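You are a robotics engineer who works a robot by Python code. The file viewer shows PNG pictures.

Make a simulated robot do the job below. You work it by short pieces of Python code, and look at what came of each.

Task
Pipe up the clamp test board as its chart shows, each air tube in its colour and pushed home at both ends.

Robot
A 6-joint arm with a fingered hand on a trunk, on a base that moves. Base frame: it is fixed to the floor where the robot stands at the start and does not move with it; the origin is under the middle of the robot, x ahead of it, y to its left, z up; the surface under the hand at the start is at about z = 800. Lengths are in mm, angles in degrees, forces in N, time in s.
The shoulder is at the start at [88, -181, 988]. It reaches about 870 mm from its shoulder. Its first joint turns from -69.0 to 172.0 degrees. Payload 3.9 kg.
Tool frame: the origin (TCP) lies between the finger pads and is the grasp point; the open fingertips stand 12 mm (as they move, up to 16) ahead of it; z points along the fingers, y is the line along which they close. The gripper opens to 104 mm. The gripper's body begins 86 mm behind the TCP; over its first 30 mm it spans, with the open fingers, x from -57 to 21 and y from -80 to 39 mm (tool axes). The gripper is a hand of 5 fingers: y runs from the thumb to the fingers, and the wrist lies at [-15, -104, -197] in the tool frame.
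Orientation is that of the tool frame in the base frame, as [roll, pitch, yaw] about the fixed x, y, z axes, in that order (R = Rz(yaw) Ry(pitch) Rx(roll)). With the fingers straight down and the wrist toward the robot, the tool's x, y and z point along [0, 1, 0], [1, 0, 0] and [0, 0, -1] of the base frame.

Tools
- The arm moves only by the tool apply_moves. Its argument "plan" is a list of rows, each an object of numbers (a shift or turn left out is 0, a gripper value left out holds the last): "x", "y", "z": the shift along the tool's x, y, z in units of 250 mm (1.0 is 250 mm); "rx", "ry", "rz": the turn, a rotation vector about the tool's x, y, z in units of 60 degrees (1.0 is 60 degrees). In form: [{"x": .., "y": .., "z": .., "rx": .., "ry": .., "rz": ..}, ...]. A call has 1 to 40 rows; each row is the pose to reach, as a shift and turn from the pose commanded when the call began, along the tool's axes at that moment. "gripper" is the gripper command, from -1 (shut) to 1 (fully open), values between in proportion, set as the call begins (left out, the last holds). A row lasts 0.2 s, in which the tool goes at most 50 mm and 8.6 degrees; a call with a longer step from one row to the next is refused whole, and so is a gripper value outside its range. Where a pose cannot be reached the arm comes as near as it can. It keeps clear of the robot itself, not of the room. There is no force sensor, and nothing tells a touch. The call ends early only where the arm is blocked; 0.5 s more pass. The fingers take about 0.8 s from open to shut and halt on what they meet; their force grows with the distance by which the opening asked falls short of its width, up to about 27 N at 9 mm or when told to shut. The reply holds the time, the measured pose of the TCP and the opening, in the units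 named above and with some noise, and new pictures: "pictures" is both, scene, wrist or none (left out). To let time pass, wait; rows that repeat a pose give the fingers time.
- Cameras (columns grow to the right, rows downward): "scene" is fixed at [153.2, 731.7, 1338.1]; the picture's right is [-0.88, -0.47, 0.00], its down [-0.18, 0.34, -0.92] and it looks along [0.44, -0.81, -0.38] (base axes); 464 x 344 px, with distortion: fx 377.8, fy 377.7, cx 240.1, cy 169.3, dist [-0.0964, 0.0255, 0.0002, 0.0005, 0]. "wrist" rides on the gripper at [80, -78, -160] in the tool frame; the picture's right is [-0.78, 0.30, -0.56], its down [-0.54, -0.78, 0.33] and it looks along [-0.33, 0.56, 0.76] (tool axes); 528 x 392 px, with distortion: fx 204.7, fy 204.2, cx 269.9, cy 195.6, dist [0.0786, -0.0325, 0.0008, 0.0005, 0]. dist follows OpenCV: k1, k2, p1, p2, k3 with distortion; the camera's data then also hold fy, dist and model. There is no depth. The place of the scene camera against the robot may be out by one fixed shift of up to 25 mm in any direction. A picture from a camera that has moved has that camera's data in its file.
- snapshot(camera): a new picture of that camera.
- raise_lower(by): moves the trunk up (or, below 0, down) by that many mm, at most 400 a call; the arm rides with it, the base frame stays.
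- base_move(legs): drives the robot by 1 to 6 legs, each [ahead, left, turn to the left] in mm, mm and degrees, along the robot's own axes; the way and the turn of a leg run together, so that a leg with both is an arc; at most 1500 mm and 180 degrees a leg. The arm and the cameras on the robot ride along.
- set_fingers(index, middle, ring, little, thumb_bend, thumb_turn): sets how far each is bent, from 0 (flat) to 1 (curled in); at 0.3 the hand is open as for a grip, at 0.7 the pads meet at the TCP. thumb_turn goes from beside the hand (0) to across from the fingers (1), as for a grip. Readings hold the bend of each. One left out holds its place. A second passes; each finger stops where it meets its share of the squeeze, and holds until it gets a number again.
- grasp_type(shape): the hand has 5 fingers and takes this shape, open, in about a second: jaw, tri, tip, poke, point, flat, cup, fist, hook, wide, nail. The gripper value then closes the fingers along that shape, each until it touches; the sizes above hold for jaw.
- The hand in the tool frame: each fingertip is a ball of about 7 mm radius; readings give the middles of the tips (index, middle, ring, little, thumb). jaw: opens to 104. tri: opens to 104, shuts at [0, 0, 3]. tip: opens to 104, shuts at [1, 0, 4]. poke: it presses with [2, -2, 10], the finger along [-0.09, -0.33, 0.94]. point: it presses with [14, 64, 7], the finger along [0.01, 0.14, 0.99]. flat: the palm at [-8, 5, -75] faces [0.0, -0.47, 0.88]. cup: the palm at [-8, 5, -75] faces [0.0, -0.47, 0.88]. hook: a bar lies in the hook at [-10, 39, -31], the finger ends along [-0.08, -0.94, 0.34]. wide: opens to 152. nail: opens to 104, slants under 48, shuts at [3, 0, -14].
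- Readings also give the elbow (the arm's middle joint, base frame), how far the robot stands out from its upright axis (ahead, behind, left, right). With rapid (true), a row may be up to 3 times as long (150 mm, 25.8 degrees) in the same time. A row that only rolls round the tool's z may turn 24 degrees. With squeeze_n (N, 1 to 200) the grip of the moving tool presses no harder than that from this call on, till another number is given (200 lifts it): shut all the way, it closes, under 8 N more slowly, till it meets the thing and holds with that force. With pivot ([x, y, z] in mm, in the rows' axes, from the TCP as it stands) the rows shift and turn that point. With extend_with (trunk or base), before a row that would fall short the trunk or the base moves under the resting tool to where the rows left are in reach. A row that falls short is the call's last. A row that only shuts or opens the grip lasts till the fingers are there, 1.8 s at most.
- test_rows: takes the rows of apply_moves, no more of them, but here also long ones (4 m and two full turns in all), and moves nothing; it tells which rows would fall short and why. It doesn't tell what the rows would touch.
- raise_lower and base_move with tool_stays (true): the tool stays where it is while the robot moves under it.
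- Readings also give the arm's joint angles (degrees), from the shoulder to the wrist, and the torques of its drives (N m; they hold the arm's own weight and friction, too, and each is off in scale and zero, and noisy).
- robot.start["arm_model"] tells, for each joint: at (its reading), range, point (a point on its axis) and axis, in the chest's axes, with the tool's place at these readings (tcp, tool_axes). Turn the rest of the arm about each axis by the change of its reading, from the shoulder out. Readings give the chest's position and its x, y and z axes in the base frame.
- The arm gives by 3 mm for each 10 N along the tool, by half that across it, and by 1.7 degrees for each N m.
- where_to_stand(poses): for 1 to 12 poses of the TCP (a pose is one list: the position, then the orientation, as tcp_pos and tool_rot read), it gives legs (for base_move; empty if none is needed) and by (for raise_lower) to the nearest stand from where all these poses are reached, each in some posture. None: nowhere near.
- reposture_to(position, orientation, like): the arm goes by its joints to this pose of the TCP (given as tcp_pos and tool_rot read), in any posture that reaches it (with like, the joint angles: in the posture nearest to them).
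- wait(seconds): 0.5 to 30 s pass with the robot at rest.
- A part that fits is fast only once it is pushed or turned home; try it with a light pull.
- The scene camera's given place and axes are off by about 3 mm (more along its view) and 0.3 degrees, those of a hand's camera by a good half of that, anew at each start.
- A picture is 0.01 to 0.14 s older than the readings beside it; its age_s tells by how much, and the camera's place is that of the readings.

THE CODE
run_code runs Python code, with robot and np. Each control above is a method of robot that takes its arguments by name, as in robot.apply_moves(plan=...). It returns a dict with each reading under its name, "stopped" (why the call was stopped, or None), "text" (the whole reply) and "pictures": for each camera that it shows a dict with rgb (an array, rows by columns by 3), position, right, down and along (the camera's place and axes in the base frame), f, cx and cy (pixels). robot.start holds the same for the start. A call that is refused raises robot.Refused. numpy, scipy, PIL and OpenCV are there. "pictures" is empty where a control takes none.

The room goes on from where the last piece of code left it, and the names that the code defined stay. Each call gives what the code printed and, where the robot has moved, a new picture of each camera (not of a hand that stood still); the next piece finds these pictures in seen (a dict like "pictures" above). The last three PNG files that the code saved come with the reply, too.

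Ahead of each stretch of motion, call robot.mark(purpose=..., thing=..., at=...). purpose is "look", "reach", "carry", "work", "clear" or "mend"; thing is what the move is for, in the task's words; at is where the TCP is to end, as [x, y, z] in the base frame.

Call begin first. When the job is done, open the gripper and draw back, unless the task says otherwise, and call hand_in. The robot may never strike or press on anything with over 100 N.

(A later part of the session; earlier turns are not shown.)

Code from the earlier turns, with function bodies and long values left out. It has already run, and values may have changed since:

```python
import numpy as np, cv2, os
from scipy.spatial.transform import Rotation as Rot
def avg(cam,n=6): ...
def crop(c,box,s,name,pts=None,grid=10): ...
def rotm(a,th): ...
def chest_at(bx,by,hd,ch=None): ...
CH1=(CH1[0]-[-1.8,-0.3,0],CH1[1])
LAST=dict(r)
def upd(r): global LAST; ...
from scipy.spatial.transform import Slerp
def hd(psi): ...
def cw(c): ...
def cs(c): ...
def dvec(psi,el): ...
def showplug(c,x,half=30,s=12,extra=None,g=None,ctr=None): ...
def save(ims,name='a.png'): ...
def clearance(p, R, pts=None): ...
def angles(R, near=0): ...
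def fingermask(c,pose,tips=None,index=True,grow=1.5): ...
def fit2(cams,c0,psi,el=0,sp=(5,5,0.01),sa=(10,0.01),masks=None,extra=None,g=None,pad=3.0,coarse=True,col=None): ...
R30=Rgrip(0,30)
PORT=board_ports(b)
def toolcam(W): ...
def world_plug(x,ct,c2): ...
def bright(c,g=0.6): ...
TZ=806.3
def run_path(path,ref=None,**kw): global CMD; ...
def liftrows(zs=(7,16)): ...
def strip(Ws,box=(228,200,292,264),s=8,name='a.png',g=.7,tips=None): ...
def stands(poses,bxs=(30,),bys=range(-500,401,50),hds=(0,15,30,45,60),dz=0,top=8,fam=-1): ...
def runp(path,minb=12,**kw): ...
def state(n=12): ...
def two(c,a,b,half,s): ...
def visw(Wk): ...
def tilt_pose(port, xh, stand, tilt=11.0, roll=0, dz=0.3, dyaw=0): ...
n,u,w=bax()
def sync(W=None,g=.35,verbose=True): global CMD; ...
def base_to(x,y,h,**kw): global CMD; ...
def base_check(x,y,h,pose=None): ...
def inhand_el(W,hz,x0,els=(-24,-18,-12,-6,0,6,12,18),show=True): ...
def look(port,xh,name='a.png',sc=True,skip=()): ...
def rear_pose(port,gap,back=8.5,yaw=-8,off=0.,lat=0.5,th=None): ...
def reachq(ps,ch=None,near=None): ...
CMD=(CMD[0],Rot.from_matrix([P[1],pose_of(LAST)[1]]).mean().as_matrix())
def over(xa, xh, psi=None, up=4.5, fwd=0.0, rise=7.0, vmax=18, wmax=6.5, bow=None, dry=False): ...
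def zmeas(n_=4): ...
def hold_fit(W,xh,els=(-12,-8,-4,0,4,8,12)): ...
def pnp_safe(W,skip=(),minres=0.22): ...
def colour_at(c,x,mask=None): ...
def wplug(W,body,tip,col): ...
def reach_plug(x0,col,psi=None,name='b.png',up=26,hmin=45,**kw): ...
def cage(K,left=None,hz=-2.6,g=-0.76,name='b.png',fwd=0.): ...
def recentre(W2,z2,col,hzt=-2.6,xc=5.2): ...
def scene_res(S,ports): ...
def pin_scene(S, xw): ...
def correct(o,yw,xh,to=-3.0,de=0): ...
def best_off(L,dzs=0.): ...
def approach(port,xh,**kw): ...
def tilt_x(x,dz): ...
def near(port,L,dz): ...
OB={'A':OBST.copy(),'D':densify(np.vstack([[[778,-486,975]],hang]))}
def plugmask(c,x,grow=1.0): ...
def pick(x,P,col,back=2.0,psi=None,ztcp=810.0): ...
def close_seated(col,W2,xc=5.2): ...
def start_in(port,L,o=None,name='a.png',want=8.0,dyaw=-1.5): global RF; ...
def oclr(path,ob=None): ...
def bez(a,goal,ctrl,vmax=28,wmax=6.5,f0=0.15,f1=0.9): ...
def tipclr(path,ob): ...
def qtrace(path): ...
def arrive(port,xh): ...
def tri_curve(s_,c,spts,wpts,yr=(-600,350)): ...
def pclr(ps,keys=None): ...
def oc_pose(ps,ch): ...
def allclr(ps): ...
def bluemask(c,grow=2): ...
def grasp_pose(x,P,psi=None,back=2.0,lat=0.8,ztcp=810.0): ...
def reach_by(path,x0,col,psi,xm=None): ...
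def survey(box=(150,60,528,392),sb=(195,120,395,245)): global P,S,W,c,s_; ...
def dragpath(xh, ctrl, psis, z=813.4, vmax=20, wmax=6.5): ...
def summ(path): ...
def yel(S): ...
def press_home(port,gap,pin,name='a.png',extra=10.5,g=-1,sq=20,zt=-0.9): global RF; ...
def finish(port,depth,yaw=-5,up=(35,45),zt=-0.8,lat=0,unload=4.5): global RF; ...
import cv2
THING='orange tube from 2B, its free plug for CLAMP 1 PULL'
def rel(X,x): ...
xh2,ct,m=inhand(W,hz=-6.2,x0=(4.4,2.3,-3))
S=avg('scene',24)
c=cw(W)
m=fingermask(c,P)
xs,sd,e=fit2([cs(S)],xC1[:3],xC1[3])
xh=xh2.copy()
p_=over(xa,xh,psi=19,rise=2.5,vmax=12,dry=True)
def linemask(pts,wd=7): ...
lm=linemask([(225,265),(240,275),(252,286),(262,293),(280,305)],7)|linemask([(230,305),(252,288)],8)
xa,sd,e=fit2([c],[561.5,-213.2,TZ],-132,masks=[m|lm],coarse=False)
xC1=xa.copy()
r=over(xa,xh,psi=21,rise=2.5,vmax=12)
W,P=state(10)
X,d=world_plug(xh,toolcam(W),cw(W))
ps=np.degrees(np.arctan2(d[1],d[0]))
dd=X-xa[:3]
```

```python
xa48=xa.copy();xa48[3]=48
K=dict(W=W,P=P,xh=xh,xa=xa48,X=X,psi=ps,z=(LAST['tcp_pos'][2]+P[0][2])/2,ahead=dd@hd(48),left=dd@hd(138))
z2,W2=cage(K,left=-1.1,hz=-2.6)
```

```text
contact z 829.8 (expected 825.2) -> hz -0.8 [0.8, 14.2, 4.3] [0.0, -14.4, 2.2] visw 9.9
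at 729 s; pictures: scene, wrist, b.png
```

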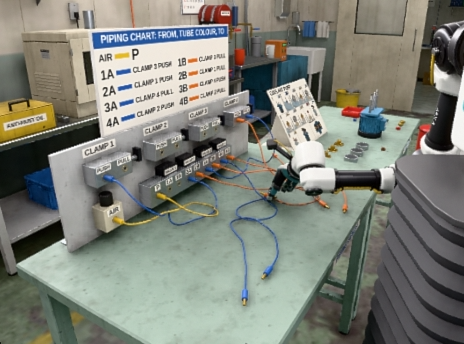

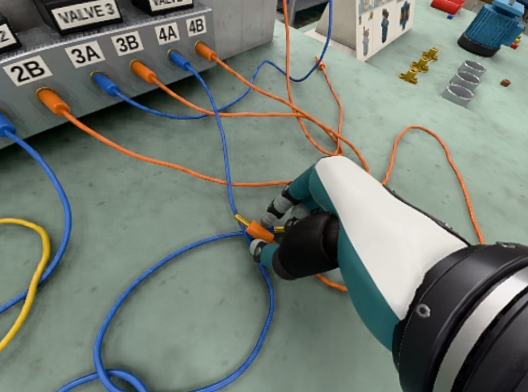

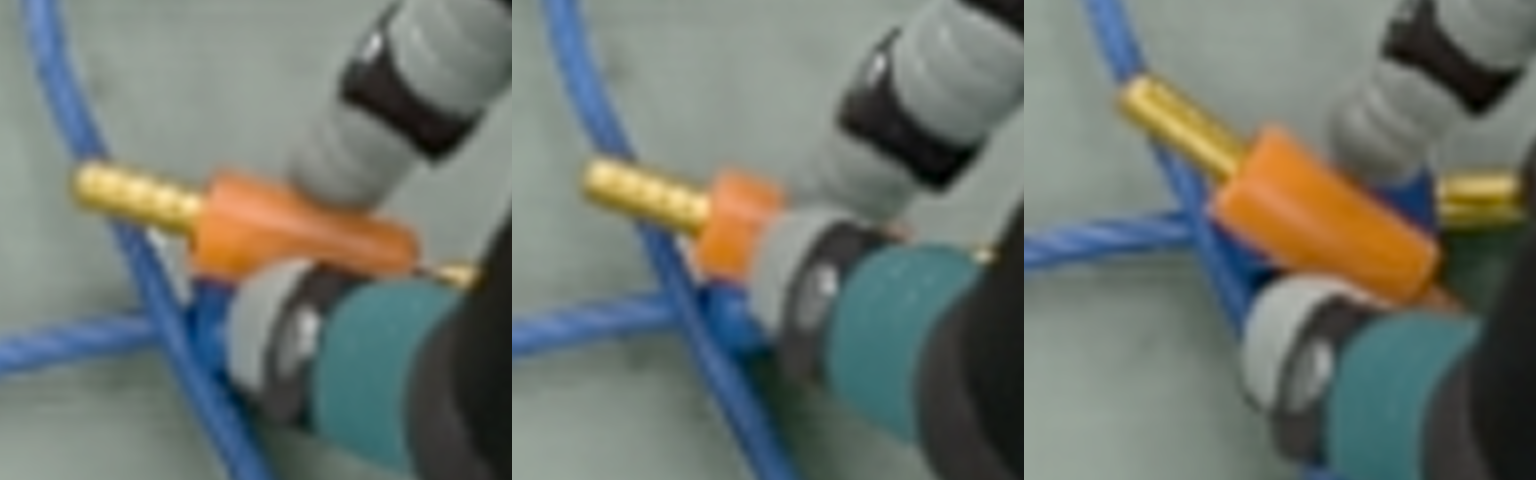

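```python
W,P=state(12);c=cw(W);S=avg('scene',30);s_=cs(S);m=fingermask(c,P)|bluemask(c)
print(P[0],LAST['tcp_pos'],CMD[0],LAST['fingertips'])
for z0 in (816,819,821):
    xe,sd,e=fit2([c],[562,-211,z0],0,el=5,sp=(5,5,.05),sa=(15,10),masks=[m]);print(xe,sd,e)
xe,sd,e=fit2([c,s_],[562,-211,819],0,el=5,sp=(5,5,3),sa=(15,10),masks=[m,bluemask(s_)]);print(xe,sd,e)
save([showplug(bright(c,.8),xe,40,11)],'a.png');save([showplug(bright(s_,.8),xe,22,20),crop(bright(s_,.8),(246,172,290,216),20,None,None,0)],'b.png')
T=P[0]+np.array(LAST['fingertips'])[[0,4]]@P[1].T;print(T,rel(T,xe),rel(T,xa48))
```

```text
[ 557.5 -214.9  819.8] [559.0, -215.3, 819.9] [ 557.9 -214.6  818.9] [[0.8, 14.2, 4.3], [-8.0, -3.6, -46.6], [-24.4, -7.1, -55.3], [-35.3, -8.4, -61.7], [0.0, -14.4, 2.2]]
[ 561.1 -211.8  816.     4.5    9.1] [0.1 0.1 0.  0.7 1.7] 8.732048839117228
[ 560.4 -210.6  819.     3.8    7.9] [0.1 0.1 0.  0.7 1.8] 9.050833031487475
[ 559.8 -209.8  821.     2.9    5.8] [0.1 0.1 0.  0.6 1.5] 9.342647204620697
[ 561.2 -211.2  817.4    8.1   18.4] [0.2 0.3 0.7 0.9 1.9] 10.605629924547216
[[ 564.8 -227.4  816.4]
 [ 553.6 -201.   817.9]] [[  1.3 -16.5  -1. ]
 [ -6.   11.2   0.6]] [[ -8.9 -12.3  10.1]
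 [  3.2  13.7  11.6]]
at 729 s; pictures: a.png, b.png
```

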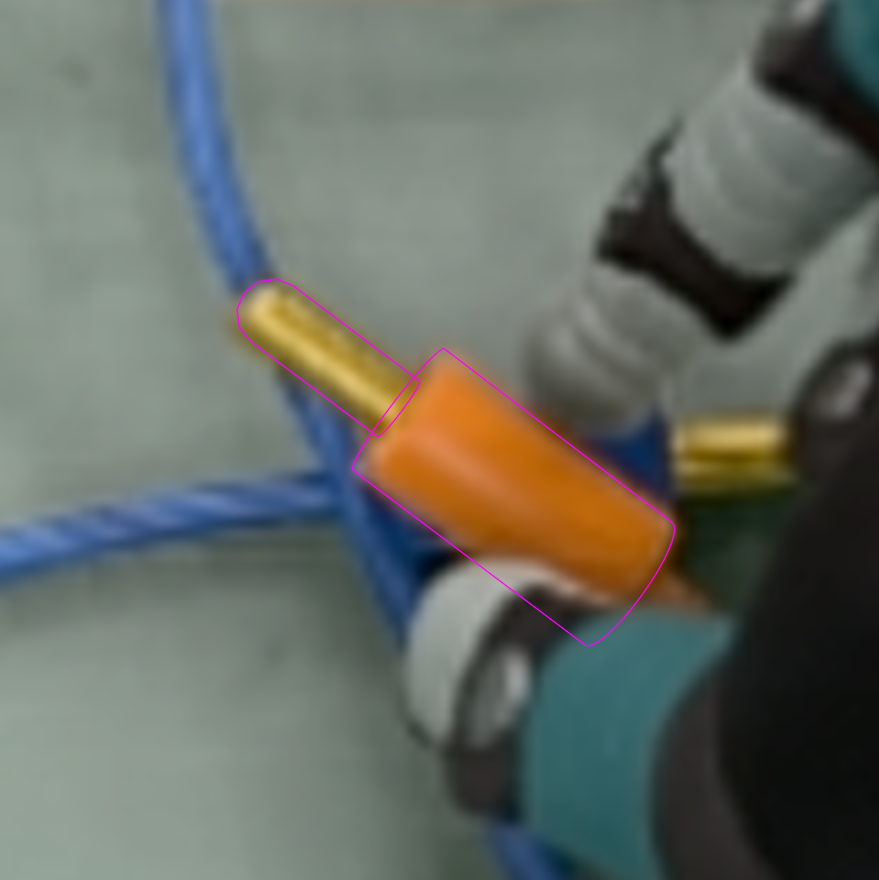

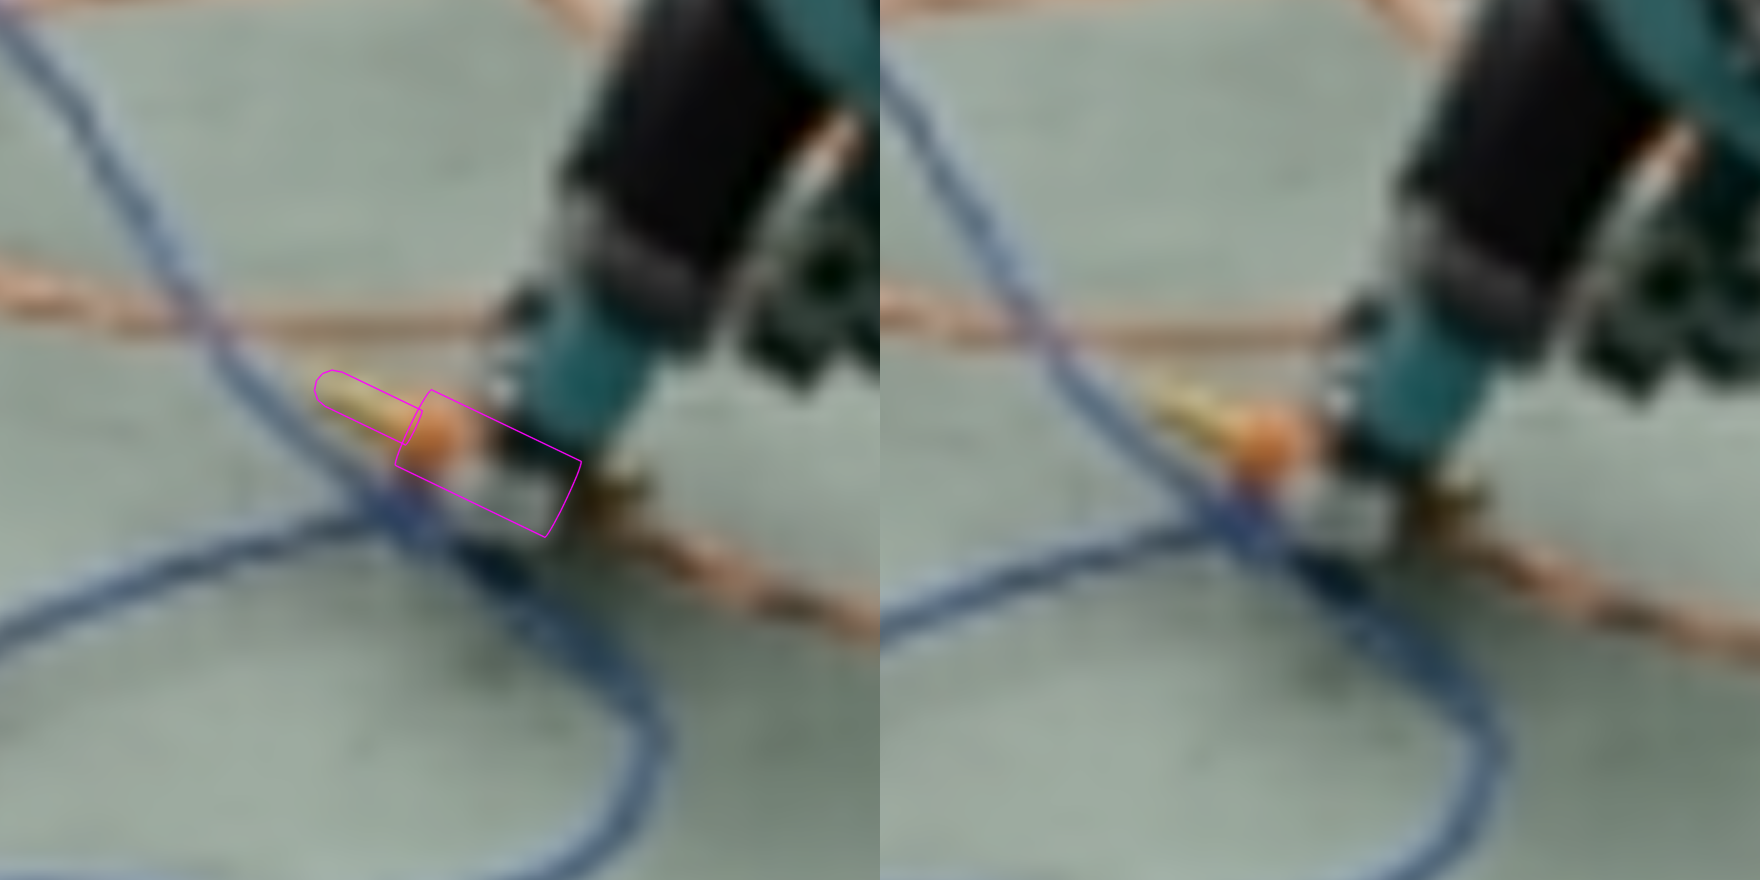

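```python
piv=np.array([559.3,-214.2,817.])
Q=rotm(w,np.radians(-7));p1=Q@(CMD[0]-piv)+piv+1.5*hd(100)+[0,0,1.0]+0.5*hd(10);R1=Q@CMD[1]
robot.mark(purpose='work',thing='seat the plug deeper in the pinch',at=p1.round(0).tolist())
sl=Slerp([0,1],Rot.from_matrix([CMD[1],R1]))
r=run_path([(CMD[0]+(p1-CMD[0])*f,sl(f).as_matrix()) for f in (.5,1)])
W2,P=state(6)
r=upd(robot.apply_moves(plan=[dict(x=0)]*4,gripper=-1,squeeze_n=8));z,W1=zmeas(10)
print(z,r['fingertips'][0],r['fingertips'][4],'visw',visw(W1))
W,P=state(10);c=cw(W);S=avg('scene',30);s_=cs(S);m=fingermask(c,P)|bluemask(c)
xe,sd,e=fit2([c,s_],[561,-211,818],12,el=12,sp=(5,5,2),sa=(15,10),masks=[m,bluemask(s_)]);print(xe,sd,e)
print('in hand',R30@P[1].T@(xe[:3]-P[0]))
save([showplug(bright(c,.8),xe,40,11),showplug(bright(s_,.8),xe,22,20)],'a.png');strip([W2,W1],box=(222,204,286,264),s=8,name='b.png')
```

```text
820.8290521454555 [0.7, 13.4, 3.6] [-0.1, -11.5, 3.0] visw [267.5 226.7 236.5   9.8]
[ 562.8 -213.9  817.6   12.1   16.3] [0.2 0.3 0.7 1.  1.9] 14.679848223700567
in hand [ 3.4 -1.6 -3.5]
at 732 s; pictures: scene, wrist, a.png, b.png
```

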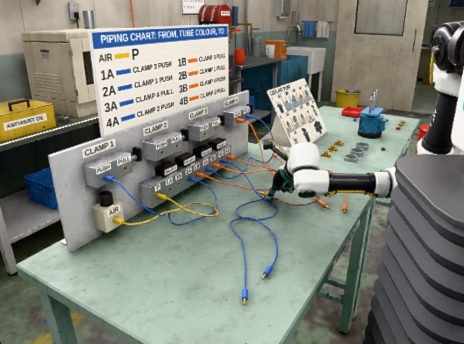

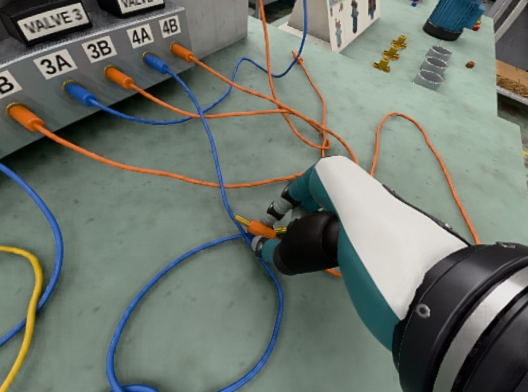

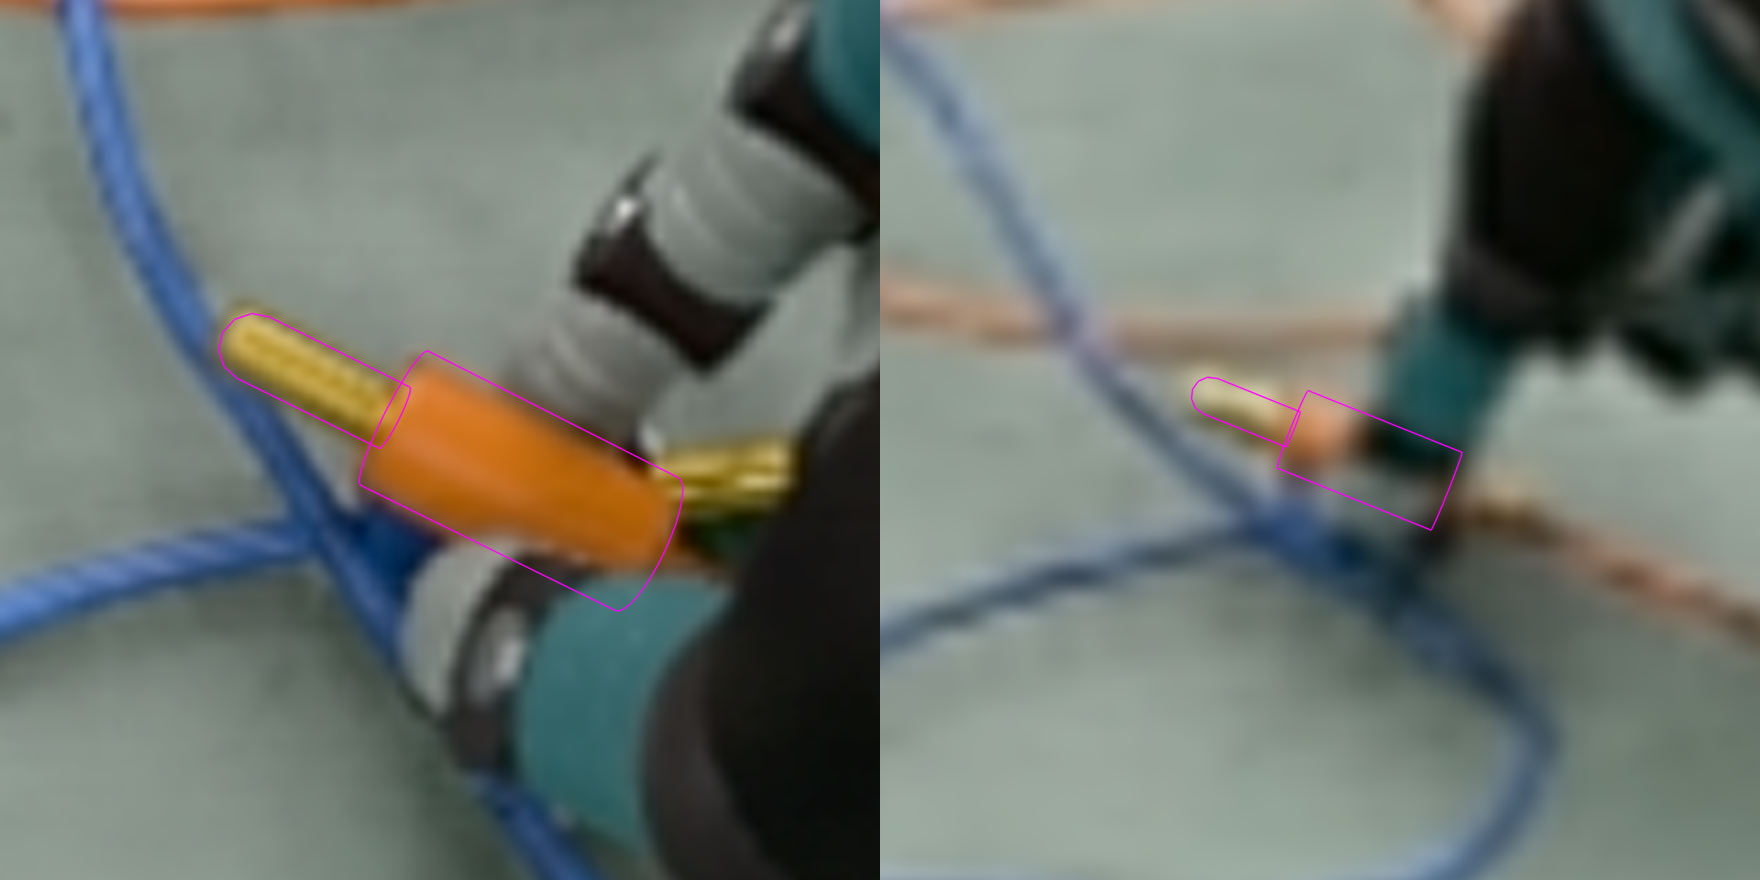

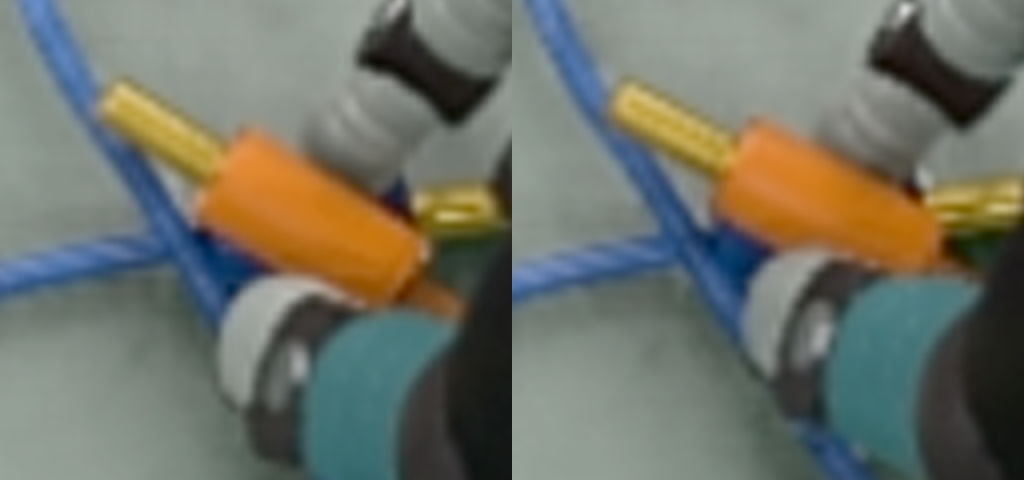

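```python
robot.mark(purpose='carry',thing=THING,at=(PORT['C1PULL']-50*n).round(0).tolist())
r=run_path(liftrows((2,5,10,18,30)))
W,P=state(10);c=cw(W);S=avg('scene',30);s_=cs(S);m=fingermask(c,P)|bluemask(c)
print(r['fingertips'][0],r['fingertips'][4],'visw',visw(W))
X0=P[0]+P[1]@R30.T@np.array([3.4,0,-3.]);xe,sd,e=fit2([c,s_],X0,12,el=14,sp=(5,5,2),sa=(15,10),masks=[m,bluemask(s_)]);print(xe,sd,e)
print('in hand',R30@P[1].T@(xe[:3]-P[0]))
save([showplug(bright(c,.8),xe,40,11),showplug(bright(s_,.8),xe,22,20)],'a.png');strip([W1,W],box=(222,204,286,264),s=8,name='b.png')
```

```text
[0.7, 13.4, 3.6] [-0.1, -11.5, 3.0] visw [267.5 226.9 236.6   9.7]
[ 563.6 -213.4  846.3   10.5   14.7] [0.2 0.3 0.6 0.9 1.7] 9.776876112278753
in hand [ 3.9 -1.4 -4.1]
at 733 s; pictures: scene, wrist, a.png, b.png
```

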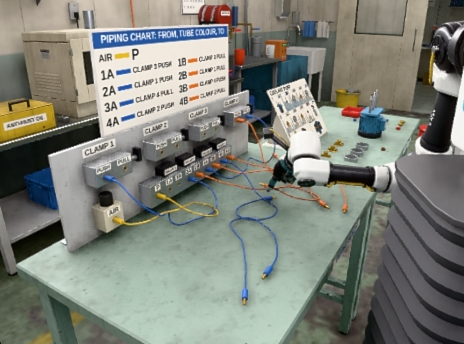

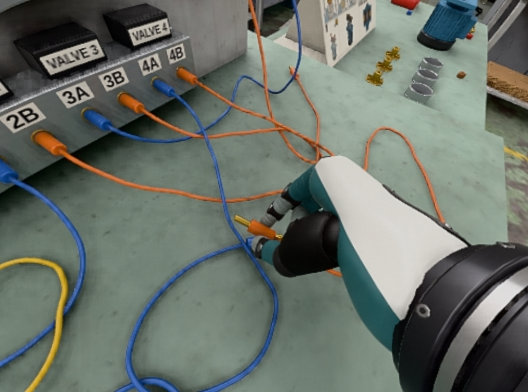

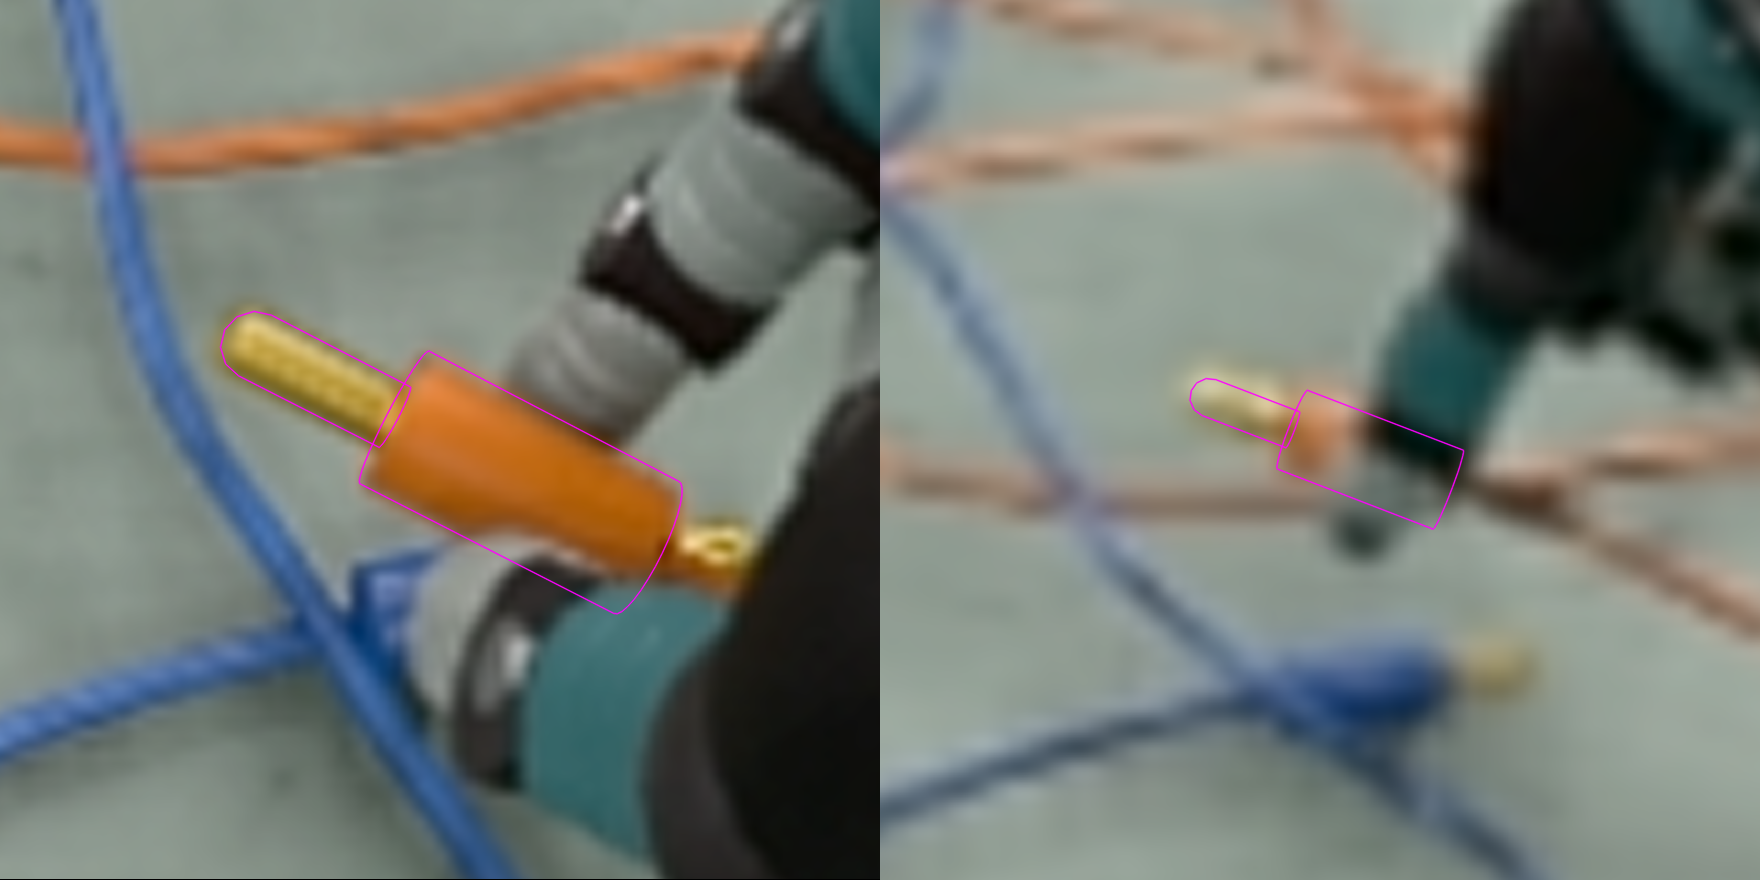

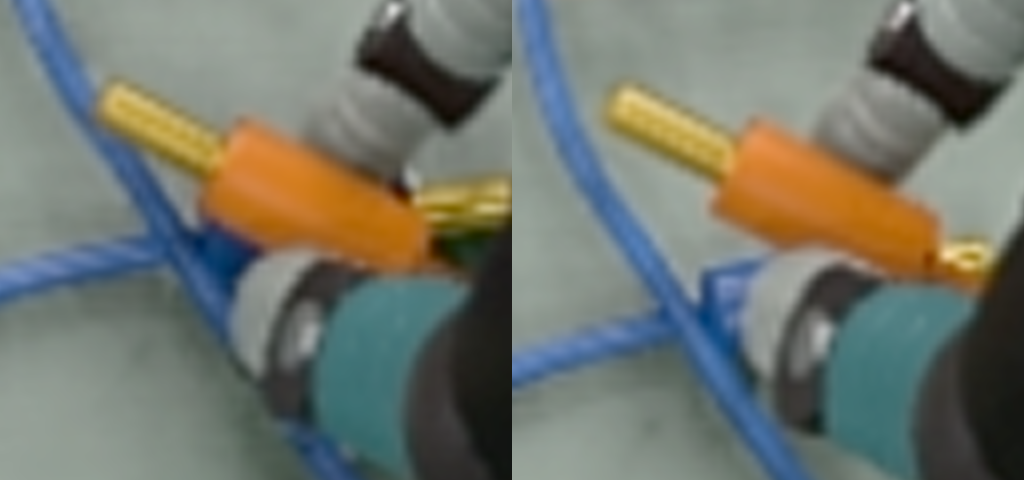

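```python
o=inhand_el(W,-3.0,(3.6,-.5,-2),(6,10,14,18,22),False);print(o.round(1))
xh=o[2,:5].copy()
for tl in (0,4,8):
    g=tilt_pose('C1PULL',xh,20,tilt=tl,dz=0);g2=tilt_pose('C1PULL',xh,-9,tilt=tl,dz=0);print(tl,angles(g[1],90).round(0),clearance(*g),clearance(*g2))
g=tilt_pose('C1PULL',xh,20,tilt=2,dz=0);g2=tilt_pose('C1PULL',xh,-9,tilt=2,dz=0);g3=rear_pose('C1PULL',0,yaw=-5)
cand,s=stands([g,g2,g3],bxs=(25,),bys=range(100,301,20),hds=(15,20,28,35),top=12)
for b in [(25,280,28),(25,240,28),(25,200,28)]:
    ch=chest_at(*b,CH1);print(b,[reachq(k,ch=ch,near=LAST['joint angles']) for k in (g,g2,g3)])
print(OB['A'].round(0)[::2]);print(OB['A2'].round(0)[::2])
```

```text
[[ 3.6 -0.9 -3.  -6.   6.   9.3]
 [ 4.  -1.1 -3.  -3.8 10.   9.6]
 [ 3.9 -1.  -3.  -2.2 14.   9.6]
 [ 3.8 -1.  -3.  -0.4 18.   9.8]
 [ 3.9 -1.1 -3.   2.  22.  10.3]]
0 [-0. 14.  1.] (np.float64(39.33985513003087), np.float64(182.78580880655295)) (np.float64(12.222411043414013), np.float64(182.78580880655295))
4 [-0. 18.  0.] (np.float64(41.41843407899343), np.float64(180.78676011439893)) (np.float64(12.418434078993453), np.float64(180.78676011439893))
8 [-0. 22.  0.] (np.float64(41.20453389734467), np.float64(178.7151445325061)) (np.float64(12.204533897344689), np.float64(178.7151445325061))
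(25, 300, 28) [17. 21. 22.] q7 [106. 109. 120.]
(25, 280, 28) [17. 19. 22.] q7 [107. 110. 122.]
(25, 260, 28) [17. 17. 22.] q7 [109. 112. 123.]
(25, 240, 28) [17. 14. 22.] q7 [110. 114. 125.]
(25, 160, 35) [13. 13. 18.] q7 [116. 119. 130.]
(25, 180, 35) [12. 18. 17.] q7 [114. 117. 128.]
(25, 200, 35) [12. 19. 17.] q7 [113. 115. 126.]
(25, 220, 35) [12. 18. 17.] q7 [111. 113. 125.]
(25, 300, 35) [11. 18. 17.] q7 [108. 108. 122.]
(25, 240, 35) [11. 18. 17.] q7 [110. 112. 124.]
(25, 280, 35) [11. 18. 17.] q7 [109. 109. 122.]
(25, 260, 35) [11. 18. 17.] q7 [109. 110. 123.]
(25, 280, 28) [([50.0, 15.0, 0.0, 52.0, -30.0, -98.0, 107.0], 'mg 17 sv 72 board 41'), ([58.0, 15.0, 0.0, 36.0, -31.0, -91.0, 110.0], 'mg 24 sv 49 board 12'), ([48.0, 13.0, 0.0, 51.0, -36.0, -93.0, 122.0], 'mg 22 sv 73 board 24')]
(25, 240, 28) [([53.0, 10.0, 0.0, 47.0, -33.0, -98.0, 110.0], 'mg 17 sv 67 board 42'), ([61.0, 11.0, 0.0, 31.0, -34.0, -90.0, 114.0], 'mg 25 sv 41 board 13'), ([51.0, 9.0, 0.0, 46.0, -39.0, -93.0, 124.0], 'mg 22 sv 67 board 24')]
(25, 200, 28) [([56.0, 6.0, 0.0, 42.0, -36.0, -97.0, 114.0], 'mg 18 sv 59 board 42'), ([66.0, 7.0, 0.0, 21.0, -36.0, -88.0, 119.0], 'mg 19 sv 26 board 13'), ([55.0, 5.0, 0.0, 40.0, -42.0, -92.0, 128.0], 'mg 23 sv 58 board 24')]
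[[812. 175. 975.]
 [792. 176. 975.]
 [773. 174. 972.]
 [756. 170. 965.]
 [748. 161. 950.]
 [741. 153. 934.]
 [735. 143. 918.]
 [731. 132. 902.]
 [728. 121. 886.]
 [725. 110. 870.]
 [728.  95. 857.]
 [730.  80. 845.]]
[[ 798. -135.  855.]
 [ 779. -134.  855.]
 [ 760. -133.  854.]
 [ 741. -131.  852.]
 [ 724. -126.  847.]
 [ 709. -116.  840.]
 [ 697. -105.  832.]
 [ 688.  -90.  823.]
 [ 680.  -75.  815.]]
at 733 s; pictures: none, as the robot has not moved
```

```python
print(base_check(25,280,28).round(0))
robot.mark(purpose='carry',thing=THING,at=(PORT['C1PULL']-50*n).round(0).tolist())
r=base_to(25,280,28)
W,P=state(10);print(r['fingertips'][0],r['fingertips'][4],'visw',visw(W));sync(W)
o=inhand_el(W,-3.0,(3.6,-.5,-2),(6,10,14,18,22),False);print(o.round(1))
S=avg('scene',24);crop(bright(cs(S),.85),(130,120,370,260),6,'b.png',None,10);strip([W1,W],box=(222,204,286,264),s=8,name='a.png')
```

```text
[[ 558. -213.  850.  220.   54.]
 [ 558. -165.  850.  222.   54.]
 [ 558. -118.  850.  224.   54.]
 [ 559.  -70.  850.  226.   54.]
 [ 559.  -23.  850.  228.   54.]
 [ 559.   25.  850.  230.   54.]
 [ 559.   72.  850.  232.   54.]]
base [22.1, 281.6, 28.3] t 735.9 measured - commanded [ 2.1 -1.  -0.6] rot err 0.56
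[0.7, 13.4, 3.6] [-1.2, -10.5, 2.9] visw [263.  225.  234.6   9.6]
measured - commanded [ 2.5 -1.5 -1. ]
[[ 3.6 -0.2 -3.  -0.3  6.   8.9]
 [ 3.7 -0.3 -3.   1.6 10.   9.4]
 [ 3.6 -0.3 -3.   3.3 14.   9.5]
 [ 3.7 -0.3 -3.   5.4 18.  10. ]
 [ 3.8 -0.3 -3.   7.4 22.  10.5]]
at 739 s; pictures: scene, wrist, b.png, a.png
```

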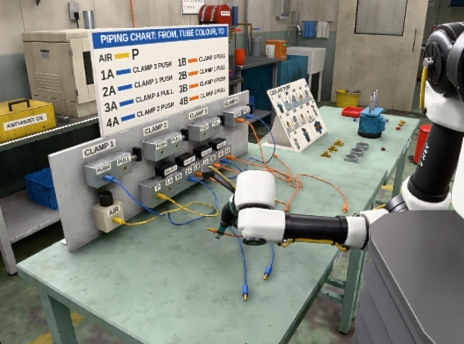

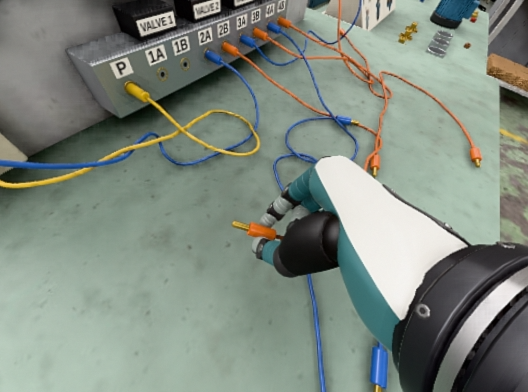

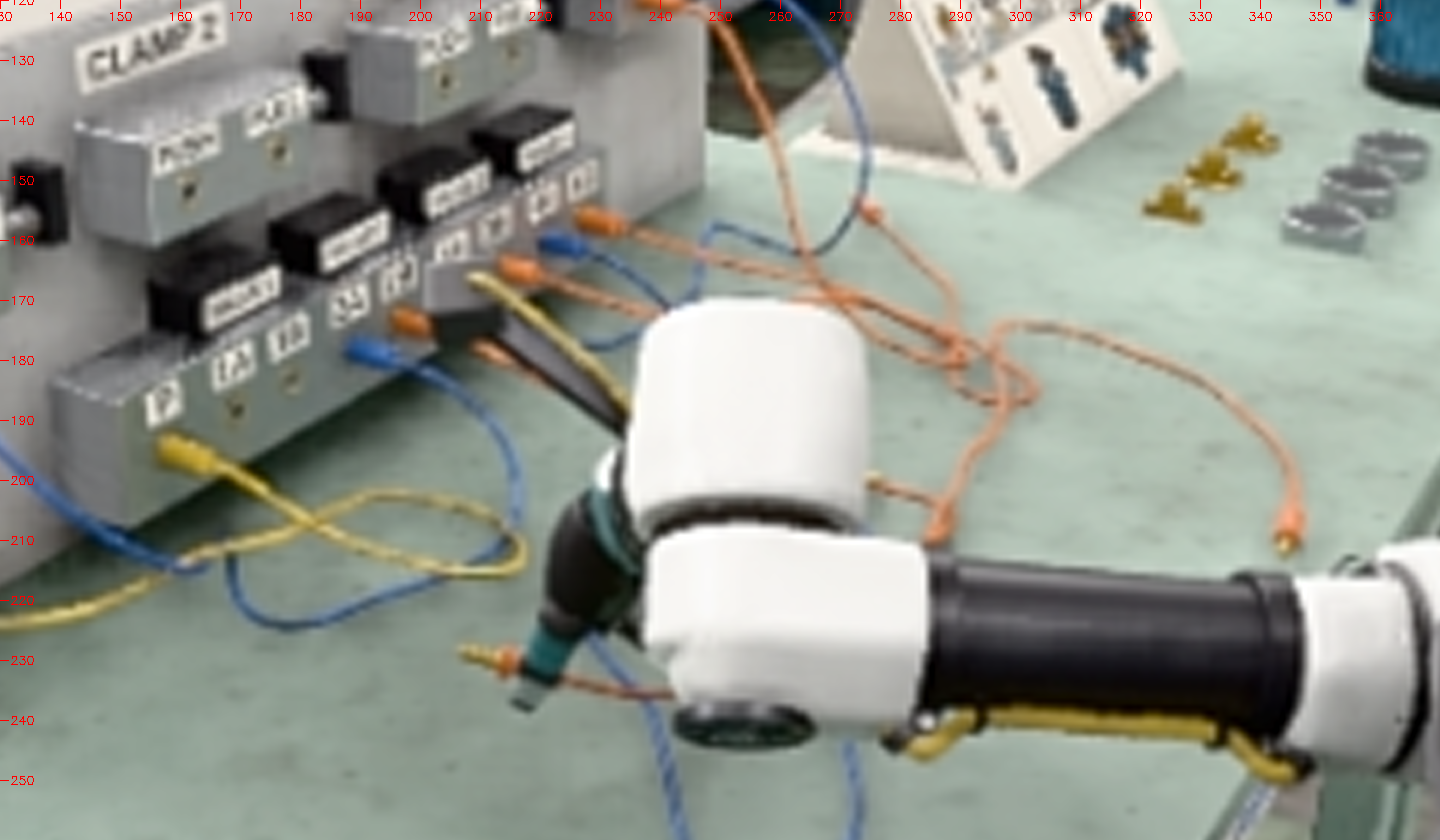

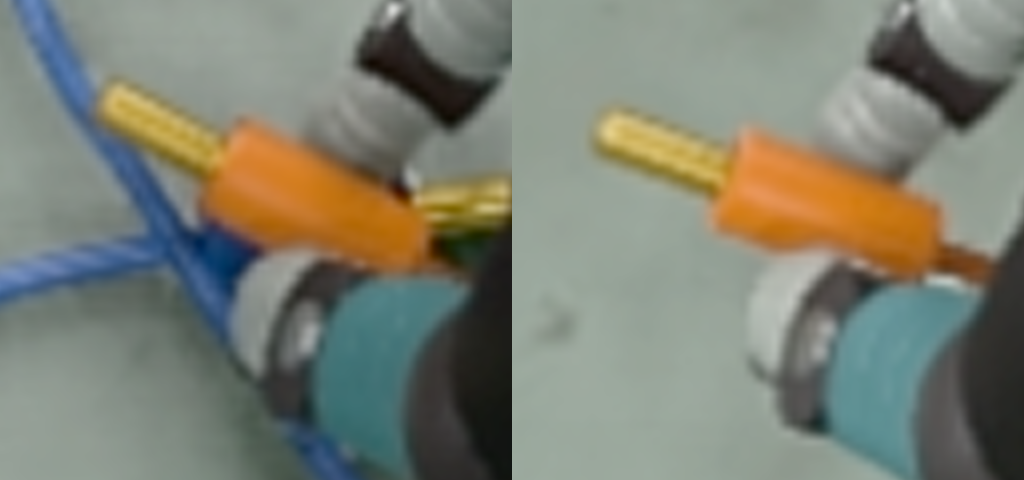

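```python
c=cw(W);s_=cs(S);m=fingermask(c,P)|bluemask(c)
X0=P[0]+P[1]@R30.T@np.array([3.6,0,-3.]);xe,sd,e=fit2([c,s_],X0,14,el=10,sp=(5,5,2),sa=(15,10),masks=[m,bluemask(s_)]);print(xe,sd,e)
M=R30@P[1].T;dl=M@dvec(xe[3],xe[4]);print('in hand',M@(xe[:3]-P[0]),np.degrees(np.arctan2(dl[1],dl[0])),np.degrees(np.arcsin(dl[2])))
save([showplug(bright(c,.8),xe,40,9),showplug(bright(s_,.8),xe,22,16)],'a.png')
crop(bright(c,.8),(270,0,528,200),5,'b.png',None,10)
xh=np.array([3.7,-.3,-3,1.6,10.]);goal=tilt_pose('C1PULL',xh,20,tilt=0,dz=0)
path=bez(CMD,(goal[0]-2*n,goal[1]),[(590,80,905),(650,105,975),(710,112,978)],24,5,0.1,0.85)+[goal]
qtrace(path);summ(path)
```

```text
[563.7  74.6 844.7  16.6  14.4] [0.1 0.3 0.6 0.8 1.6] 10.67534810161656
in hand [ 3.7 -0.6 -3.8] 3.255251887848551 14.340496787343625
[565.  77. 861.] [14. 28.  0.] [ -6.  17.   0. 107. -27. -88. 116.] [ 0. 27. 91.  2.]
[578.  80. 880.] [13. 28.  0.] [ -2.  18.   0. 107. -26. -91. 114.] [ 0. 24. 89.  4.]
[592.  84. 898.] [11. 27.  0.] [  3.  18.   0. 105. -26. -96. 112.] [ 0. 19. 89.  5.]
[608.  88. 915.] [ 9. 25.  0.] [   8.   17.    0.  103.  -26. -100.  110.] [ 0. 15. 91.  6.]
[624.  93. 931.] [ 6. 24.  0.] [  14.   17.    0.   98.  -27. -103.  109.] [ 0. 12. 95.  6.]
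[642.  97. 945.] [ 3. 22.  0.] [  21.   16.    0.   93.  -28. -106.  108.] [ 0.  9. 99.  6.]
[662. 102. 957.] [ 1. 21.  0.] [  27.   15.    0.   86.  -29. -107.  108.] [  0.   8. 102.   7.]
[683. 106. 967.] [-2. 19. -0.] [  33.   15.    0.   78.  -30. -107.  108.] [  0.   8. 101.   8.]
[705. 110. 974.] [-3. 18. -0.] [  39.   14.    0.   69.  -31. -106.  109.] [ 0.  9. 95.  9.]
[728. 112. 977.] [-4. 18. -0.] [  44.   14.    0.   61.  -31. -103.  111.] [ 0. 12. 84.  9.]
[746. 114. 978.] [-4. 18. -0.] [  48.   14.    0.   54.  -32. -100.  112.] [ 0. 15. 75.  7.]
[755. 114. 978.] [-4. 18. -0.] [ 51.  14.   0.  49. -32. -98. 112.] [ 0. 17. 69.  4.]
[757. 114. 978.] [-4. 18. -0.] [ 51.  14.   0.  48. -32. -98. 112.] [ 0. 17. 68.  1.]
rows 13 ikerr 0.0 margin 8 sv 68 dq 9 board 42 table 64 q end [ 51.  14.   0.  48. -32. -98. 112.]
obst 28.0 pin 55
at 739 s; pictures: a.png, b.png
```

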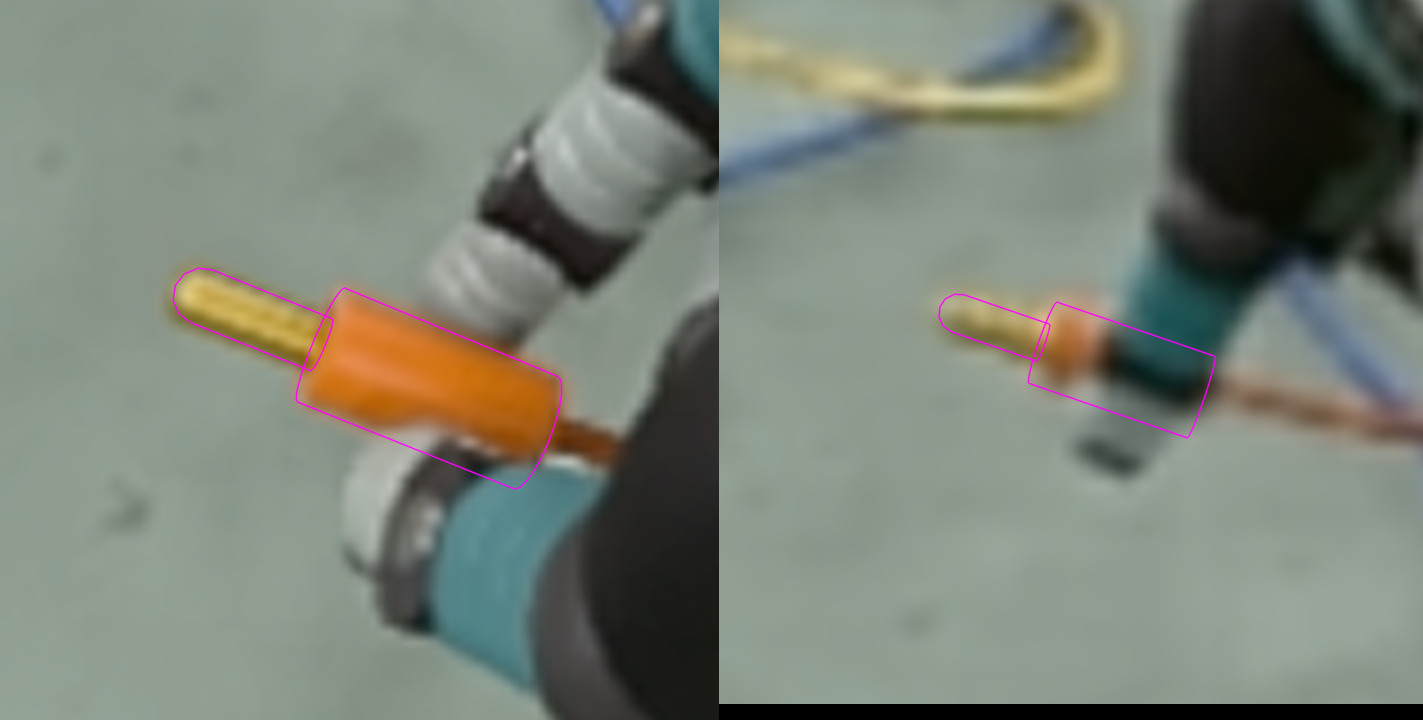

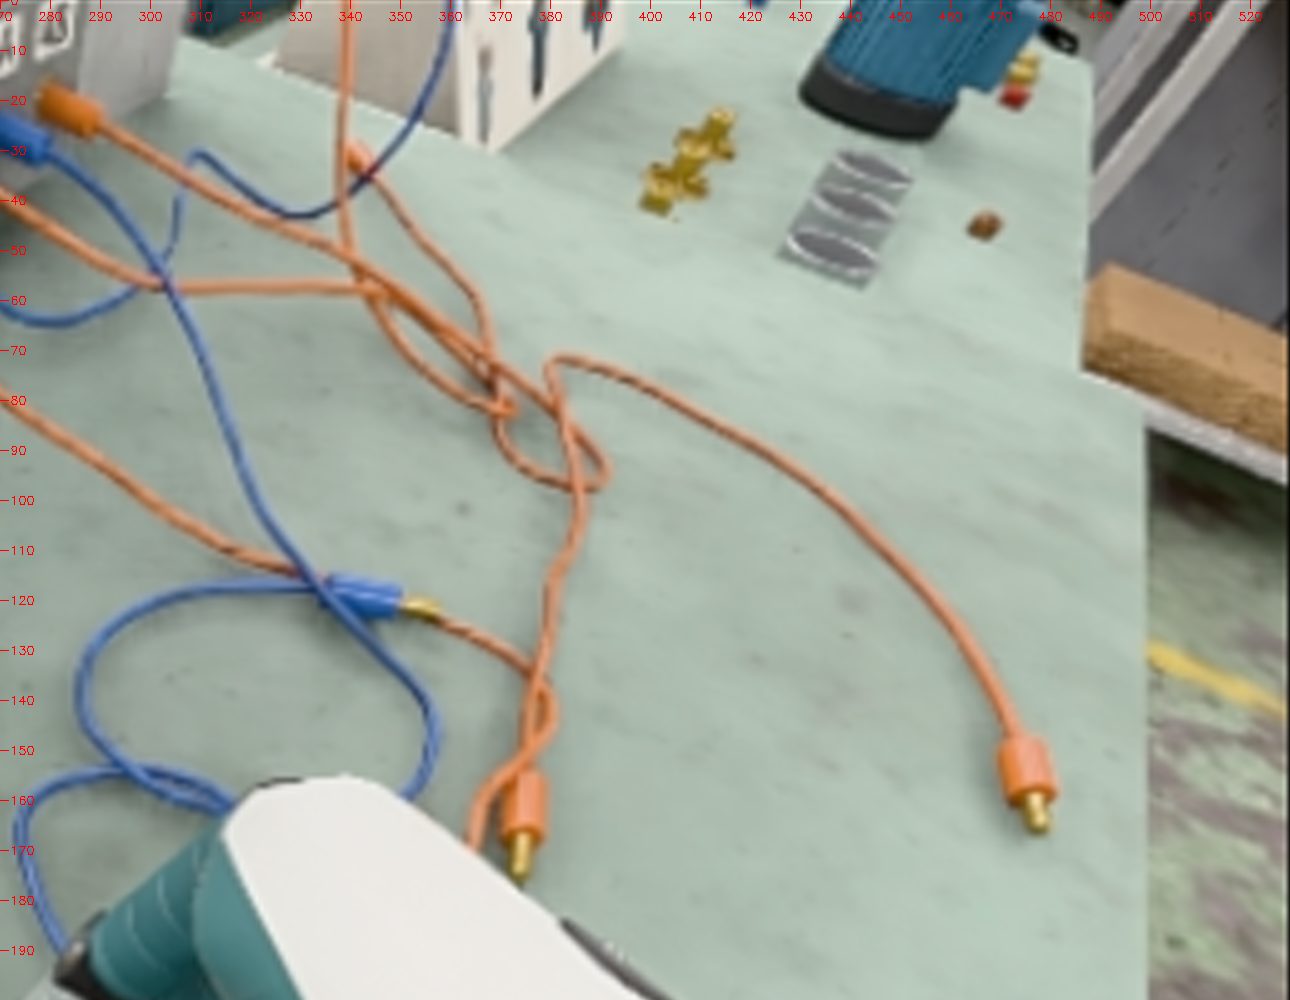

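```python
xh=np.array([3.7,-.3,-3,2.8,13.]);goal=tilt_pose('C1PULL',xh,20,tilt=1,dz=0)
path=bez(CMD,(goal[0]-2*n,goal[1]),[(590,80,900),(660,105,968),(715,112,978)],22,5,0.2,0.92)+[goal]
ok=summ(path);robot.mark(purpose='carry',thing=THING,at=goal[0].round(0).tolist())
r=runp(path,minb=8)
W,P=state(10);sync(W);print(r['fingertips'][0],r['fingertips'][4],visw(W));o=hold_fit(W,xh,els=(4,8,12,16,20,24));xh=o[2,:5]
L=look('C1PULL',xh,name='c.png');dz=pin_scene(cs(avg('scene',24)),L['xw'])
```

```text
rows 14 ikerr 0.0 margin 9 sv 61 dq 10 board 39 table 63 q end [ 54.  14.   0.  44. -32. -98. 113.]
obst 27.0 pin 54
rows 14 ikerr 0.0 margin 9 sv 61 dq 10 board 39 table 63 q end [ 54.  14.   0.  44. -32. -98. 113.]
t 742.8 tcp [758.7, 110.0, 977.5] rot [179.7, -16.1, -5.6] open 7.2 stopped None
  q [52.3, 14.7, 0.0, 47.2, -31.7, -99.6, 112.3] base [22.1, 281.5, 28.3] trunk [-384.0, 73.0]
  bend [0.65, 0.98, 0.99, 1.0, 0.68, 1.0] tips [[0.7, 13.4, 3.6], [-9.4, -3.3, -54.6], [-25.5, -6.1, -62.3], [-36.1, -5.1, -68.2], [0.1, -10.8, 3.0]]
measured - commanded [ 0.5 -3.7 -0.1]
[0.7, 13.4, 3.6] [0.1, -10.8, 3.0] [264.5 225.8 235.7   9.9]
pitch {4: np.float64(11.79), 8: np.float64(11.76), 12: np.float64(11.68), 16: np.float64(11.76), 20: np.float64(11.64), 24: np.float64(11.43)} yaw [-5.  -3.5 -1.7 -0.1  2.   4. ]
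pnp: too few []
in hand [ 4.4 -0.1 -3.  -7.6 12. ] visw 9.7 | tip kin [-19.3  -7.5  -0.5] pnp [-19.8  -8.1   0. ] yaw -10.4 el 0.2 | centre off axis [-3.4 -0.1]
pin above fit -1.5 mm (contrast 13)
at 750 s; pictures: scene, wrist, c.png
```

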